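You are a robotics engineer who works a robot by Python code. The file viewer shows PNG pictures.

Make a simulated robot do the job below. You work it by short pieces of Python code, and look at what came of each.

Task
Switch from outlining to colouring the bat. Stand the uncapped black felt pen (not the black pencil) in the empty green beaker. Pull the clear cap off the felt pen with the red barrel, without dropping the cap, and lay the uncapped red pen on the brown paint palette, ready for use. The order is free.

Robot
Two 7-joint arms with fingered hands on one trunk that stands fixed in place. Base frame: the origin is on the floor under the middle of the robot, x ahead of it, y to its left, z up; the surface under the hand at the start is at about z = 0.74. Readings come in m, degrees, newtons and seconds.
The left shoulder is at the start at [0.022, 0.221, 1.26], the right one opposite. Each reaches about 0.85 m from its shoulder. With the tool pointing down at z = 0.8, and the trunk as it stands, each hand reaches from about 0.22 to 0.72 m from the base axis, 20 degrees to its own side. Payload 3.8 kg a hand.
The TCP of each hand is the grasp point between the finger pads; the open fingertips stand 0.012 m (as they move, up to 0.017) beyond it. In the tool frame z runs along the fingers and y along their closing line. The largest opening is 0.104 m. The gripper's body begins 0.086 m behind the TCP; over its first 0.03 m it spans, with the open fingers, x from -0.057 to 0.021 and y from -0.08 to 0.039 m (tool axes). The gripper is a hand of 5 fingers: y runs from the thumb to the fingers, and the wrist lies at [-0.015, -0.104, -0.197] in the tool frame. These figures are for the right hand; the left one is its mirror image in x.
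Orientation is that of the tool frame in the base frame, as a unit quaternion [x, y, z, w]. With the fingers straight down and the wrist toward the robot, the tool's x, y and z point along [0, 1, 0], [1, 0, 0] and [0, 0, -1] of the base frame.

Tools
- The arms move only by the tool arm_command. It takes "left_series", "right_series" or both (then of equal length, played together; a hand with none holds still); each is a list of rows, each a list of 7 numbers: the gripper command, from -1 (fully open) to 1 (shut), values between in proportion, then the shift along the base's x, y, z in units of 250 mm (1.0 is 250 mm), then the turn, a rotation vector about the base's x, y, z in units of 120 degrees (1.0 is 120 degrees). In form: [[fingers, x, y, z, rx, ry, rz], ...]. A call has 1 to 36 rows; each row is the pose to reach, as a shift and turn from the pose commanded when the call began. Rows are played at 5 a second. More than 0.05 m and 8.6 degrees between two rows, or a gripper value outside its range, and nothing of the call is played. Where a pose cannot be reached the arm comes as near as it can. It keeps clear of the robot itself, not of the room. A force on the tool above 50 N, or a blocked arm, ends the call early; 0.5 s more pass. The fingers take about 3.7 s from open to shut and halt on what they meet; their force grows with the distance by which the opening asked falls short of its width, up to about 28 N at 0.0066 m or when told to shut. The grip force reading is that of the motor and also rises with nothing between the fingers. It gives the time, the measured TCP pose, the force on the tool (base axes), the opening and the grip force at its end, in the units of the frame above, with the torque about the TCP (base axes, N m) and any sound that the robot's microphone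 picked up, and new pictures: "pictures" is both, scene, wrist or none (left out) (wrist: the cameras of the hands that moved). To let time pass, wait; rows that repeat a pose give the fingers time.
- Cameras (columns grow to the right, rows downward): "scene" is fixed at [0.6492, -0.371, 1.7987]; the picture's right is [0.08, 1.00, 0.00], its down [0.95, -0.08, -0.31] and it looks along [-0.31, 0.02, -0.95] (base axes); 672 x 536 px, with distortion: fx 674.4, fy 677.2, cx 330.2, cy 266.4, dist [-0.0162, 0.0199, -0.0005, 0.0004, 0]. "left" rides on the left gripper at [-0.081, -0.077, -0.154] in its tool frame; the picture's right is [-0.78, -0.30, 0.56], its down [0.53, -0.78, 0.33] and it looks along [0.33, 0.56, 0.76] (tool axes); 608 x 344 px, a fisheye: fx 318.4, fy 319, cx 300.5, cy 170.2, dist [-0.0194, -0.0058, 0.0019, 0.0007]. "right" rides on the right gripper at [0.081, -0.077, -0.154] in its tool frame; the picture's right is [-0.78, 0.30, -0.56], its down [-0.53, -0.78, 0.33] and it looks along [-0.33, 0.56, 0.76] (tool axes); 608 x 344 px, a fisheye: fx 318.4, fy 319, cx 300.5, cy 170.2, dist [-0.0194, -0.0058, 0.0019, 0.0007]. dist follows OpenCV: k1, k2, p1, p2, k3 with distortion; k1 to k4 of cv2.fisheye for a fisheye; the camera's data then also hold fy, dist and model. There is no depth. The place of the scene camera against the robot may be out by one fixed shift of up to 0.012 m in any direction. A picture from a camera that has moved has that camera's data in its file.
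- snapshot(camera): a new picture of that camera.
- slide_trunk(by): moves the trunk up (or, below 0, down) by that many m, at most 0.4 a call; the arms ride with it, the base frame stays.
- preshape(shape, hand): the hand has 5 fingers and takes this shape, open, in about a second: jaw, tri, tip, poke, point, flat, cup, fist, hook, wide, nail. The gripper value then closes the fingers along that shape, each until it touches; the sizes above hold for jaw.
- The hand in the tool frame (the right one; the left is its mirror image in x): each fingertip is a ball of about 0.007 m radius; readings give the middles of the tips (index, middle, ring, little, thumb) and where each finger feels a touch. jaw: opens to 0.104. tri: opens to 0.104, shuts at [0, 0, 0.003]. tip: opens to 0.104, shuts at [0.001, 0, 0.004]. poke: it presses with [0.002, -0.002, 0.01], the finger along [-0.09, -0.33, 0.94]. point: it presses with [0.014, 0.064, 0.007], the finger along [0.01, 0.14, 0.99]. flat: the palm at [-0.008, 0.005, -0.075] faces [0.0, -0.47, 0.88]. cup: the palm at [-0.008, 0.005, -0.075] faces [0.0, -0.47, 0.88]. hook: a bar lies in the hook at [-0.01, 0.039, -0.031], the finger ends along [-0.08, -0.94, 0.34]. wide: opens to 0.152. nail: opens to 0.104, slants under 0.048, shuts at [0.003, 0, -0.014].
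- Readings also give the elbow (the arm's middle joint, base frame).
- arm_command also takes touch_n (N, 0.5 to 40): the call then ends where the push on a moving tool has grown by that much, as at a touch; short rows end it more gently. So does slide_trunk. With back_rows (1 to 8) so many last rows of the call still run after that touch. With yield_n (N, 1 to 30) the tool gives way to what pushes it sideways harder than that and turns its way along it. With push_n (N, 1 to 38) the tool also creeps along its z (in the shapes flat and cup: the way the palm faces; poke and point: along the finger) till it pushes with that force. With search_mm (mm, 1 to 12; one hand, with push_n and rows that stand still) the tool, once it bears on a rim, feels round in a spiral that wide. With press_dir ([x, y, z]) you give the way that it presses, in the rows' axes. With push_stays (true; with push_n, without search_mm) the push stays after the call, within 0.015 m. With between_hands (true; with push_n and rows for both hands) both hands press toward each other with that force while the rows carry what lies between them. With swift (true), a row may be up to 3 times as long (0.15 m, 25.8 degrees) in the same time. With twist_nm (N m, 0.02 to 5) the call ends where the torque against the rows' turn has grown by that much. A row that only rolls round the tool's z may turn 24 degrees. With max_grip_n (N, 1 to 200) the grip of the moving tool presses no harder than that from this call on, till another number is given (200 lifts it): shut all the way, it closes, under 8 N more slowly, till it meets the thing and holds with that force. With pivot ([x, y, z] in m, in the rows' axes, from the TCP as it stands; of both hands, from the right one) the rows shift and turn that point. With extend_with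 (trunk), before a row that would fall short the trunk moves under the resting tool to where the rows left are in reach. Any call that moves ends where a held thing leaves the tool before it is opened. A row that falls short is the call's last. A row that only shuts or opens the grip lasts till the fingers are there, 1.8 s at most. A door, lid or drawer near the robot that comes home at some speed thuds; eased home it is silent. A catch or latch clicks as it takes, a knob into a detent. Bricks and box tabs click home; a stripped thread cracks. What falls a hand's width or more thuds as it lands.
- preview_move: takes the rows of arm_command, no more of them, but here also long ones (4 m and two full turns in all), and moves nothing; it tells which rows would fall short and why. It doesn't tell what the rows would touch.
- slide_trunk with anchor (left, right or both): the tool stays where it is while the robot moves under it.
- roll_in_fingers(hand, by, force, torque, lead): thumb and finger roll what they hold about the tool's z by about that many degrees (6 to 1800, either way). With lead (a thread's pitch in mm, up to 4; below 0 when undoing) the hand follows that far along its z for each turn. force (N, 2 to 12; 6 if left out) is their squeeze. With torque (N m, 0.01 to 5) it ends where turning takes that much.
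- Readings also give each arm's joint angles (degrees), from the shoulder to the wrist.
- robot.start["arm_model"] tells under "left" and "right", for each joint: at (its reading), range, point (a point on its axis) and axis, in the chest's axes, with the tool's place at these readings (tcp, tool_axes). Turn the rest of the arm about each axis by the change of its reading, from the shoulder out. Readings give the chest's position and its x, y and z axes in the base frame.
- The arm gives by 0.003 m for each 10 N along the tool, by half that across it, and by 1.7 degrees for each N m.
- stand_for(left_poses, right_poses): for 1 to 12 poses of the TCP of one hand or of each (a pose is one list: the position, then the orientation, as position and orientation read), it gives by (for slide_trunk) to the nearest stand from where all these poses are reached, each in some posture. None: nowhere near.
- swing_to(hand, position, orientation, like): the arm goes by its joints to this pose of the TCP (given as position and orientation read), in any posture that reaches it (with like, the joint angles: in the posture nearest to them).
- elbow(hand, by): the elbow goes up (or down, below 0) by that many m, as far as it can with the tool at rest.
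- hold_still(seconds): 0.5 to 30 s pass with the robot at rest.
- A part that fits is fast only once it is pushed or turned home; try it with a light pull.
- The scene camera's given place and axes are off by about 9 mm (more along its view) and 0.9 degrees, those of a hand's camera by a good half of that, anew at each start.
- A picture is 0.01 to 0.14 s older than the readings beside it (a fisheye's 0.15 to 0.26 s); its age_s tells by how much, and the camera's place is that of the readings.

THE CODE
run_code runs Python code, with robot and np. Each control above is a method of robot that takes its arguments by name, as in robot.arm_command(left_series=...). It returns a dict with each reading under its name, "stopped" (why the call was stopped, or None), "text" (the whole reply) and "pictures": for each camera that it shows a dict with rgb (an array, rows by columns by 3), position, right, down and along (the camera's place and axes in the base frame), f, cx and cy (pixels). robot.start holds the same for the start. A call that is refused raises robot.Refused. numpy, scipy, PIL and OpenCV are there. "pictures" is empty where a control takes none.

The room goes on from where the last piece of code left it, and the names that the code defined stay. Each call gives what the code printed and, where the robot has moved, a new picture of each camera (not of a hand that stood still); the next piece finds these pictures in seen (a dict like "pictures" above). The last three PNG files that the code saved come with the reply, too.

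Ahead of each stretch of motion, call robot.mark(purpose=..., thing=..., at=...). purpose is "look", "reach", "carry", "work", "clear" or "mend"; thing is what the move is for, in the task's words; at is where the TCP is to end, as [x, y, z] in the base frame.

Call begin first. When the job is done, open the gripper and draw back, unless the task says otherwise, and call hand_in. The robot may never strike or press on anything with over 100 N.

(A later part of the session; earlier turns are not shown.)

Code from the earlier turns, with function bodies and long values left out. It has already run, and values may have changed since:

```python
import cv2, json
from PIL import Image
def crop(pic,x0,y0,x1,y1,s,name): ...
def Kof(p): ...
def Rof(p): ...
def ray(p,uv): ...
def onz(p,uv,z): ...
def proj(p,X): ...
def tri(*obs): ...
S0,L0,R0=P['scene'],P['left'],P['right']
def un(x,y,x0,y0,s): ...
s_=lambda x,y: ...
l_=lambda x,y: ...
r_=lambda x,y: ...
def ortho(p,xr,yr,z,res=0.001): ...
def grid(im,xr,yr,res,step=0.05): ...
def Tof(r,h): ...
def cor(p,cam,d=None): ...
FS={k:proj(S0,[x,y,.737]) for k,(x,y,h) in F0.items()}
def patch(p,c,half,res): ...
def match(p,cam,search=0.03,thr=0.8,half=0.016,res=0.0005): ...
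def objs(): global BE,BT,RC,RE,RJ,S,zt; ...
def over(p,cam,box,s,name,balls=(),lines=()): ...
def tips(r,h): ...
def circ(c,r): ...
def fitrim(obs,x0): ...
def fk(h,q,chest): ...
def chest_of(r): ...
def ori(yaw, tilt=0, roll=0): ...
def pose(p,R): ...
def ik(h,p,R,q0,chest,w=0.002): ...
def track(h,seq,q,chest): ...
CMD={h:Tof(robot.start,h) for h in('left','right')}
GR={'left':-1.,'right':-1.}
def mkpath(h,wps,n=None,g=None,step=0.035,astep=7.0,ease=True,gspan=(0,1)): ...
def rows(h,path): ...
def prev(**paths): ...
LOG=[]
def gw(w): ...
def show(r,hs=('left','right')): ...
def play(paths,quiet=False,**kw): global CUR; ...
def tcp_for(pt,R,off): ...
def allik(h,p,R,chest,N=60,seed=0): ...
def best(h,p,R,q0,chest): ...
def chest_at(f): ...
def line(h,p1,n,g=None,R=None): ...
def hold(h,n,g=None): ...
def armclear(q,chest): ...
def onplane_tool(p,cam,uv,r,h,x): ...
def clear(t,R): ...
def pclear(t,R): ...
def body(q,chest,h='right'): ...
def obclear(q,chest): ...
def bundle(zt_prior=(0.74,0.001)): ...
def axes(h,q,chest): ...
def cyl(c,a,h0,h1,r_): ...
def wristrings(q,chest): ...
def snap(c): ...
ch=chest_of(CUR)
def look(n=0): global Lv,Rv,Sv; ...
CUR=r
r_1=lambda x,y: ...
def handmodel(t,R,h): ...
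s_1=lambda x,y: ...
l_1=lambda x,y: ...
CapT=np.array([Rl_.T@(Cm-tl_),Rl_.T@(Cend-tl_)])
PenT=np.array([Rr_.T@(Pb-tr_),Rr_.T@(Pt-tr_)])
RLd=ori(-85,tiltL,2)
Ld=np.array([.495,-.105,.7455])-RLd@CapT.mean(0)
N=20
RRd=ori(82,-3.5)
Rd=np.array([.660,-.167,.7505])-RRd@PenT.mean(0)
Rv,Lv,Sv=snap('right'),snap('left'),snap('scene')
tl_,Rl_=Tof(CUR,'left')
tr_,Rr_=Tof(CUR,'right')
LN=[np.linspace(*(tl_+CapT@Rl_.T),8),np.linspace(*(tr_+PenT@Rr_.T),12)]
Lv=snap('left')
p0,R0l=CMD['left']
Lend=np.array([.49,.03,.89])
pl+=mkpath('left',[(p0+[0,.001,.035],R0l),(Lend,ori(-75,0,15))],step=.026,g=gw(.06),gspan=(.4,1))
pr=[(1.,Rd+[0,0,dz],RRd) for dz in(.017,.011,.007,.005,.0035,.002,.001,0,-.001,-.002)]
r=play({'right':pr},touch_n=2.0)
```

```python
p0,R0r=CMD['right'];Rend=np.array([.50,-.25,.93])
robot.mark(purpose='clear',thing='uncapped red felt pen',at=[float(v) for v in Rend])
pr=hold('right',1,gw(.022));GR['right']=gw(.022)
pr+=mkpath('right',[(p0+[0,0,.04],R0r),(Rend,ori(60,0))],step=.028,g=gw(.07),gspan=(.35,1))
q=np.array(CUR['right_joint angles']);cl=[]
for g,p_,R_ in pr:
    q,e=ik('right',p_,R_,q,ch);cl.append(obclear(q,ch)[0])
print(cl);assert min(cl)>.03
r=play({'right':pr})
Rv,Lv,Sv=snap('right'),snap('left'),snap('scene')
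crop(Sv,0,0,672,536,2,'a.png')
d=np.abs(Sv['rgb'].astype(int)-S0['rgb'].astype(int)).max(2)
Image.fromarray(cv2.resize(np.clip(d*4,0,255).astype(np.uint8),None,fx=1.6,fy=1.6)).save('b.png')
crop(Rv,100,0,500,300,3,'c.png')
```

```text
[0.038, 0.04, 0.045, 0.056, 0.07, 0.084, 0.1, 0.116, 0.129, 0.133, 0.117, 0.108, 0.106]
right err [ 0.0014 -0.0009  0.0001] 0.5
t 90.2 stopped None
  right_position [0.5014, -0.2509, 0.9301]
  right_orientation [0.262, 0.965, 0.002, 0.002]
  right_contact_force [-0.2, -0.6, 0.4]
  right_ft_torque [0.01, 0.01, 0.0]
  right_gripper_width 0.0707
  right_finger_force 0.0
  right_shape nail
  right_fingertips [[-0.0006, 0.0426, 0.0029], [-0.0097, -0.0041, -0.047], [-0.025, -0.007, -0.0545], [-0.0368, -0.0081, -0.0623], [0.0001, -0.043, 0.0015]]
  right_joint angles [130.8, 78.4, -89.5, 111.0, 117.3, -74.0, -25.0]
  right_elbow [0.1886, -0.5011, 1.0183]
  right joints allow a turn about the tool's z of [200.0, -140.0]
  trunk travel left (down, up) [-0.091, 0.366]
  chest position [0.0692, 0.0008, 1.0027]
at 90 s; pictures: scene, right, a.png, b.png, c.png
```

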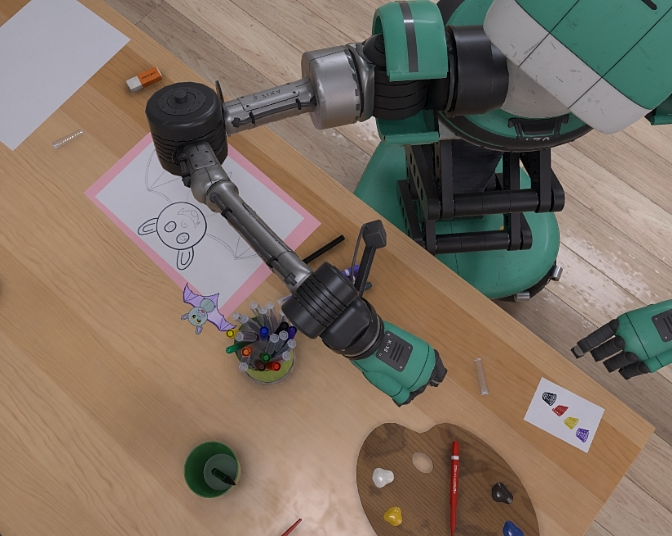

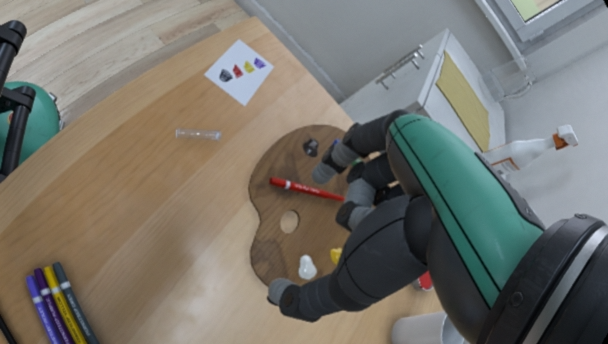

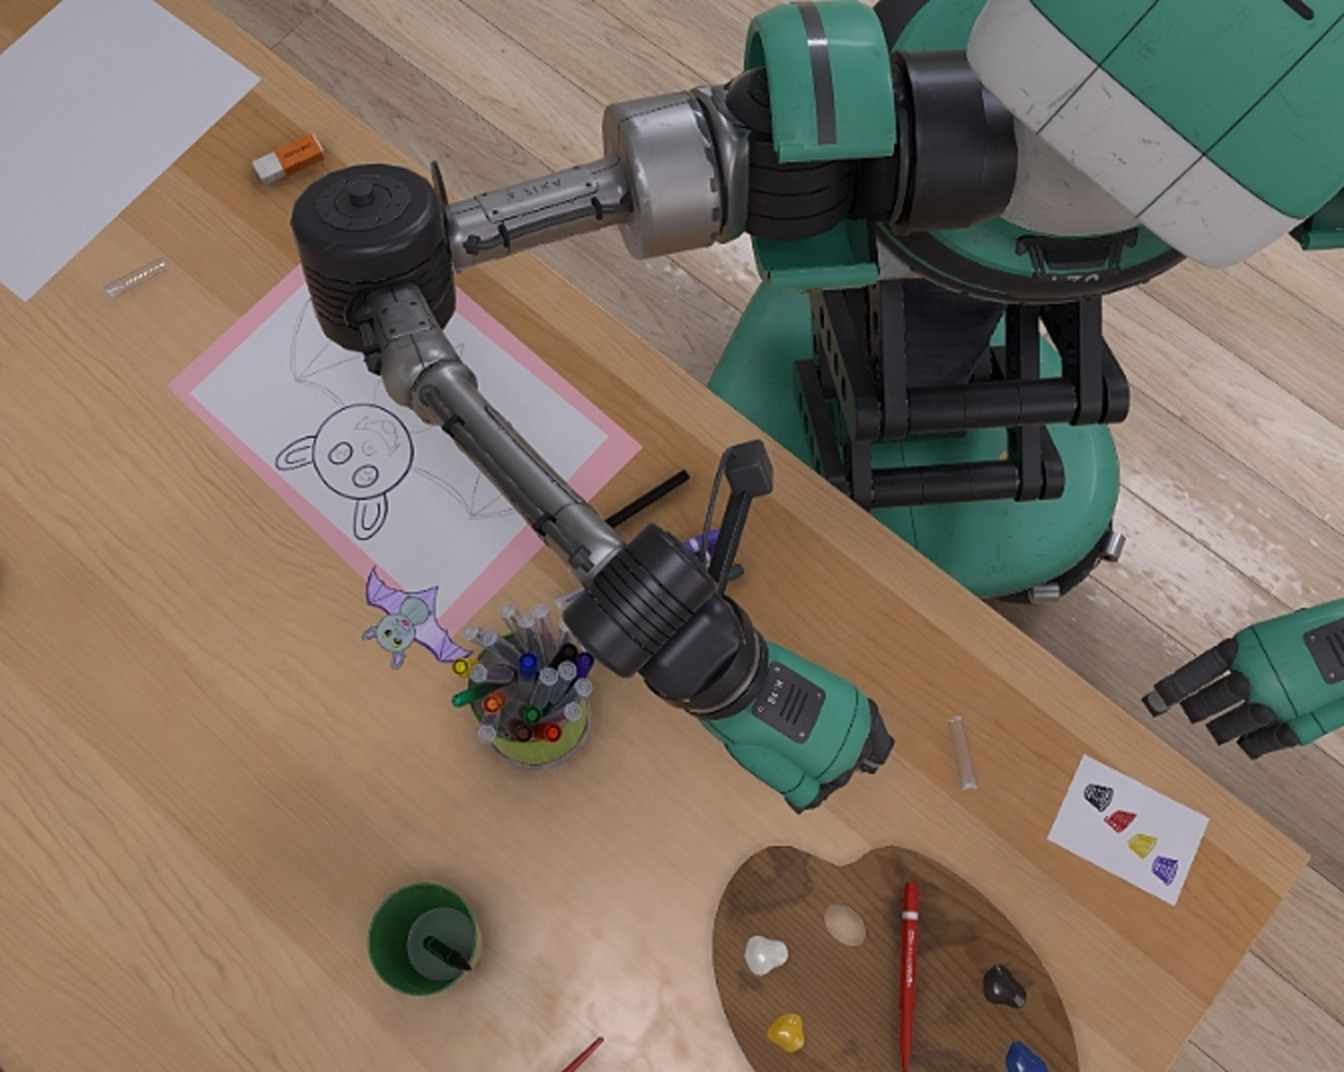

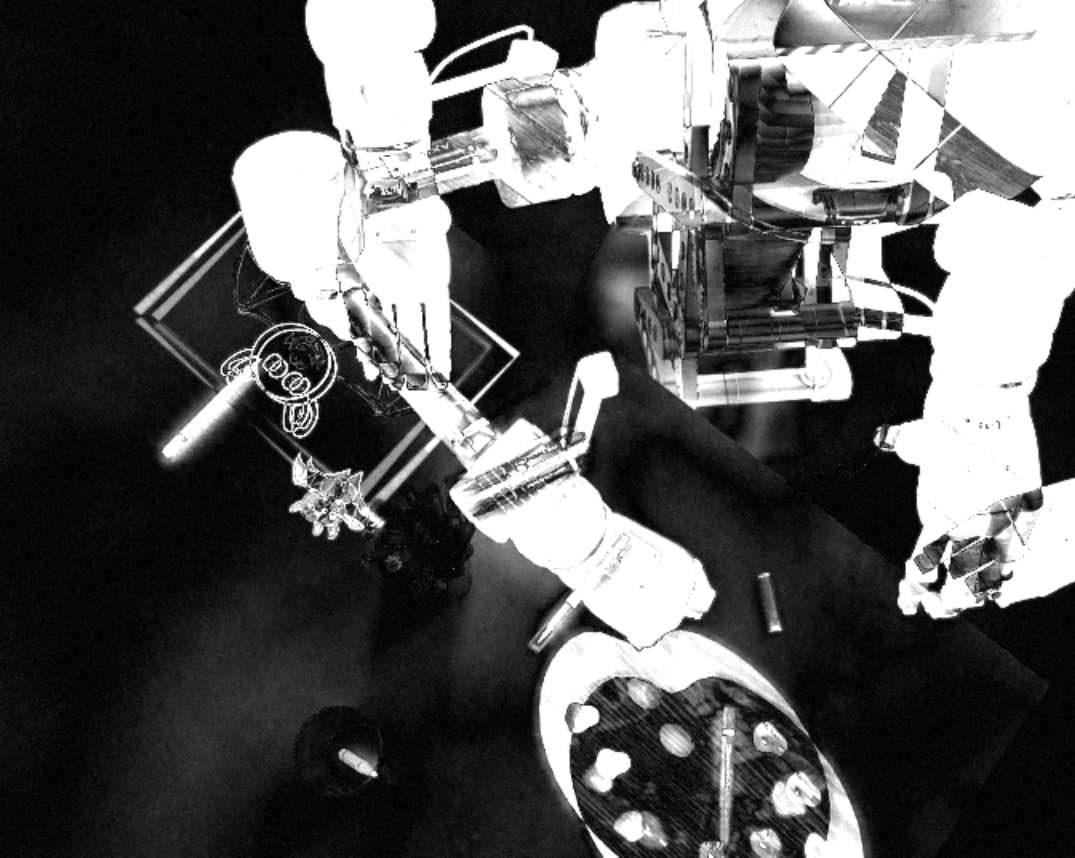

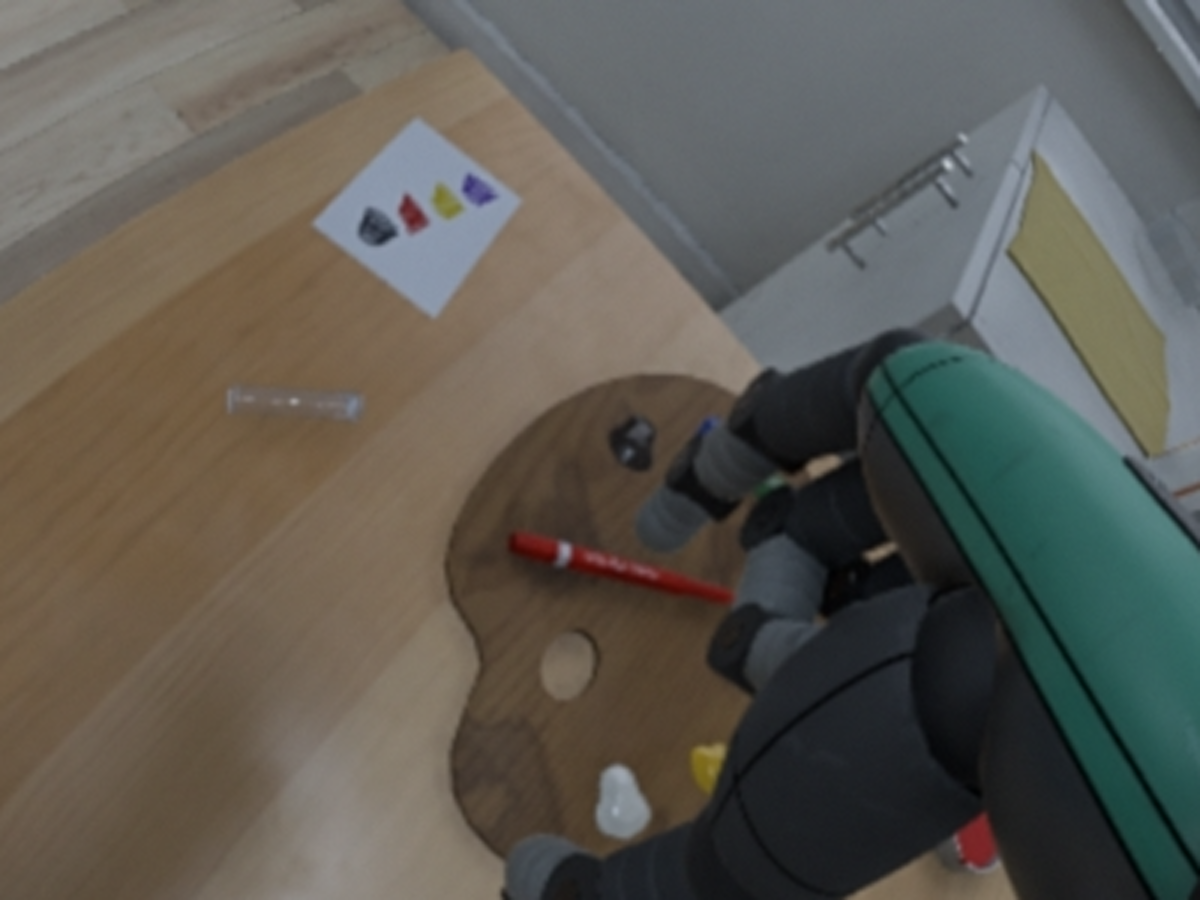

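```python
Sw=snap('scene')
d=np.abs(Sw['rgb'].astype(int)-Sv['rgb'].astype(int)).max(2)
print('change pen',d[435:536,440:470].max(),'cap',d[350:400,468:495].max(),'beaker',d[438:500,180:245].max(),'bare',d[400:500,60:120].max())
Sc=cor(Sw,'scene');a=onz(Sc,s_(911,883),.75);b=onz(Sc,s_(906,1060),.75);u=(b-a)/np.linalg.norm(b-a);print('pen',a,a+u*.137)
for k in('hole','white','yellow','black'):
    c=onz(cor(S0,'scene'),FS[k],.744);m=cv2.matchTemplate(patch(Sc,c,.098,.0005),patch(cor(S0,'scene'),c,.018,.0005),cv2.TM_CCOEFF_NORMED);_,mx,_,(j,i)=cv2.minMaxLoc(m);print(k,round(i*.0005-.08,4),round(j*.0005-.08,4))
print([ (a['t'],a['heard']) for a in LOG if 'heard' in a])
```

```text
change pen 4 cap 4 beaker 5 bare 4
pen [ 0.5918 -0.1562  0.75  ] [ 0.7268 -0.1795  0.75  ]
hole 0.0455 0.025
white 0.044 0.025
yellow 0.044 0.0235
black 0.047 0.024
[(70.6, 'pop')]
at 90 s; pictures: none, as the robot has not moved
```

Request:
hand_in()

```text
Handed in.
```

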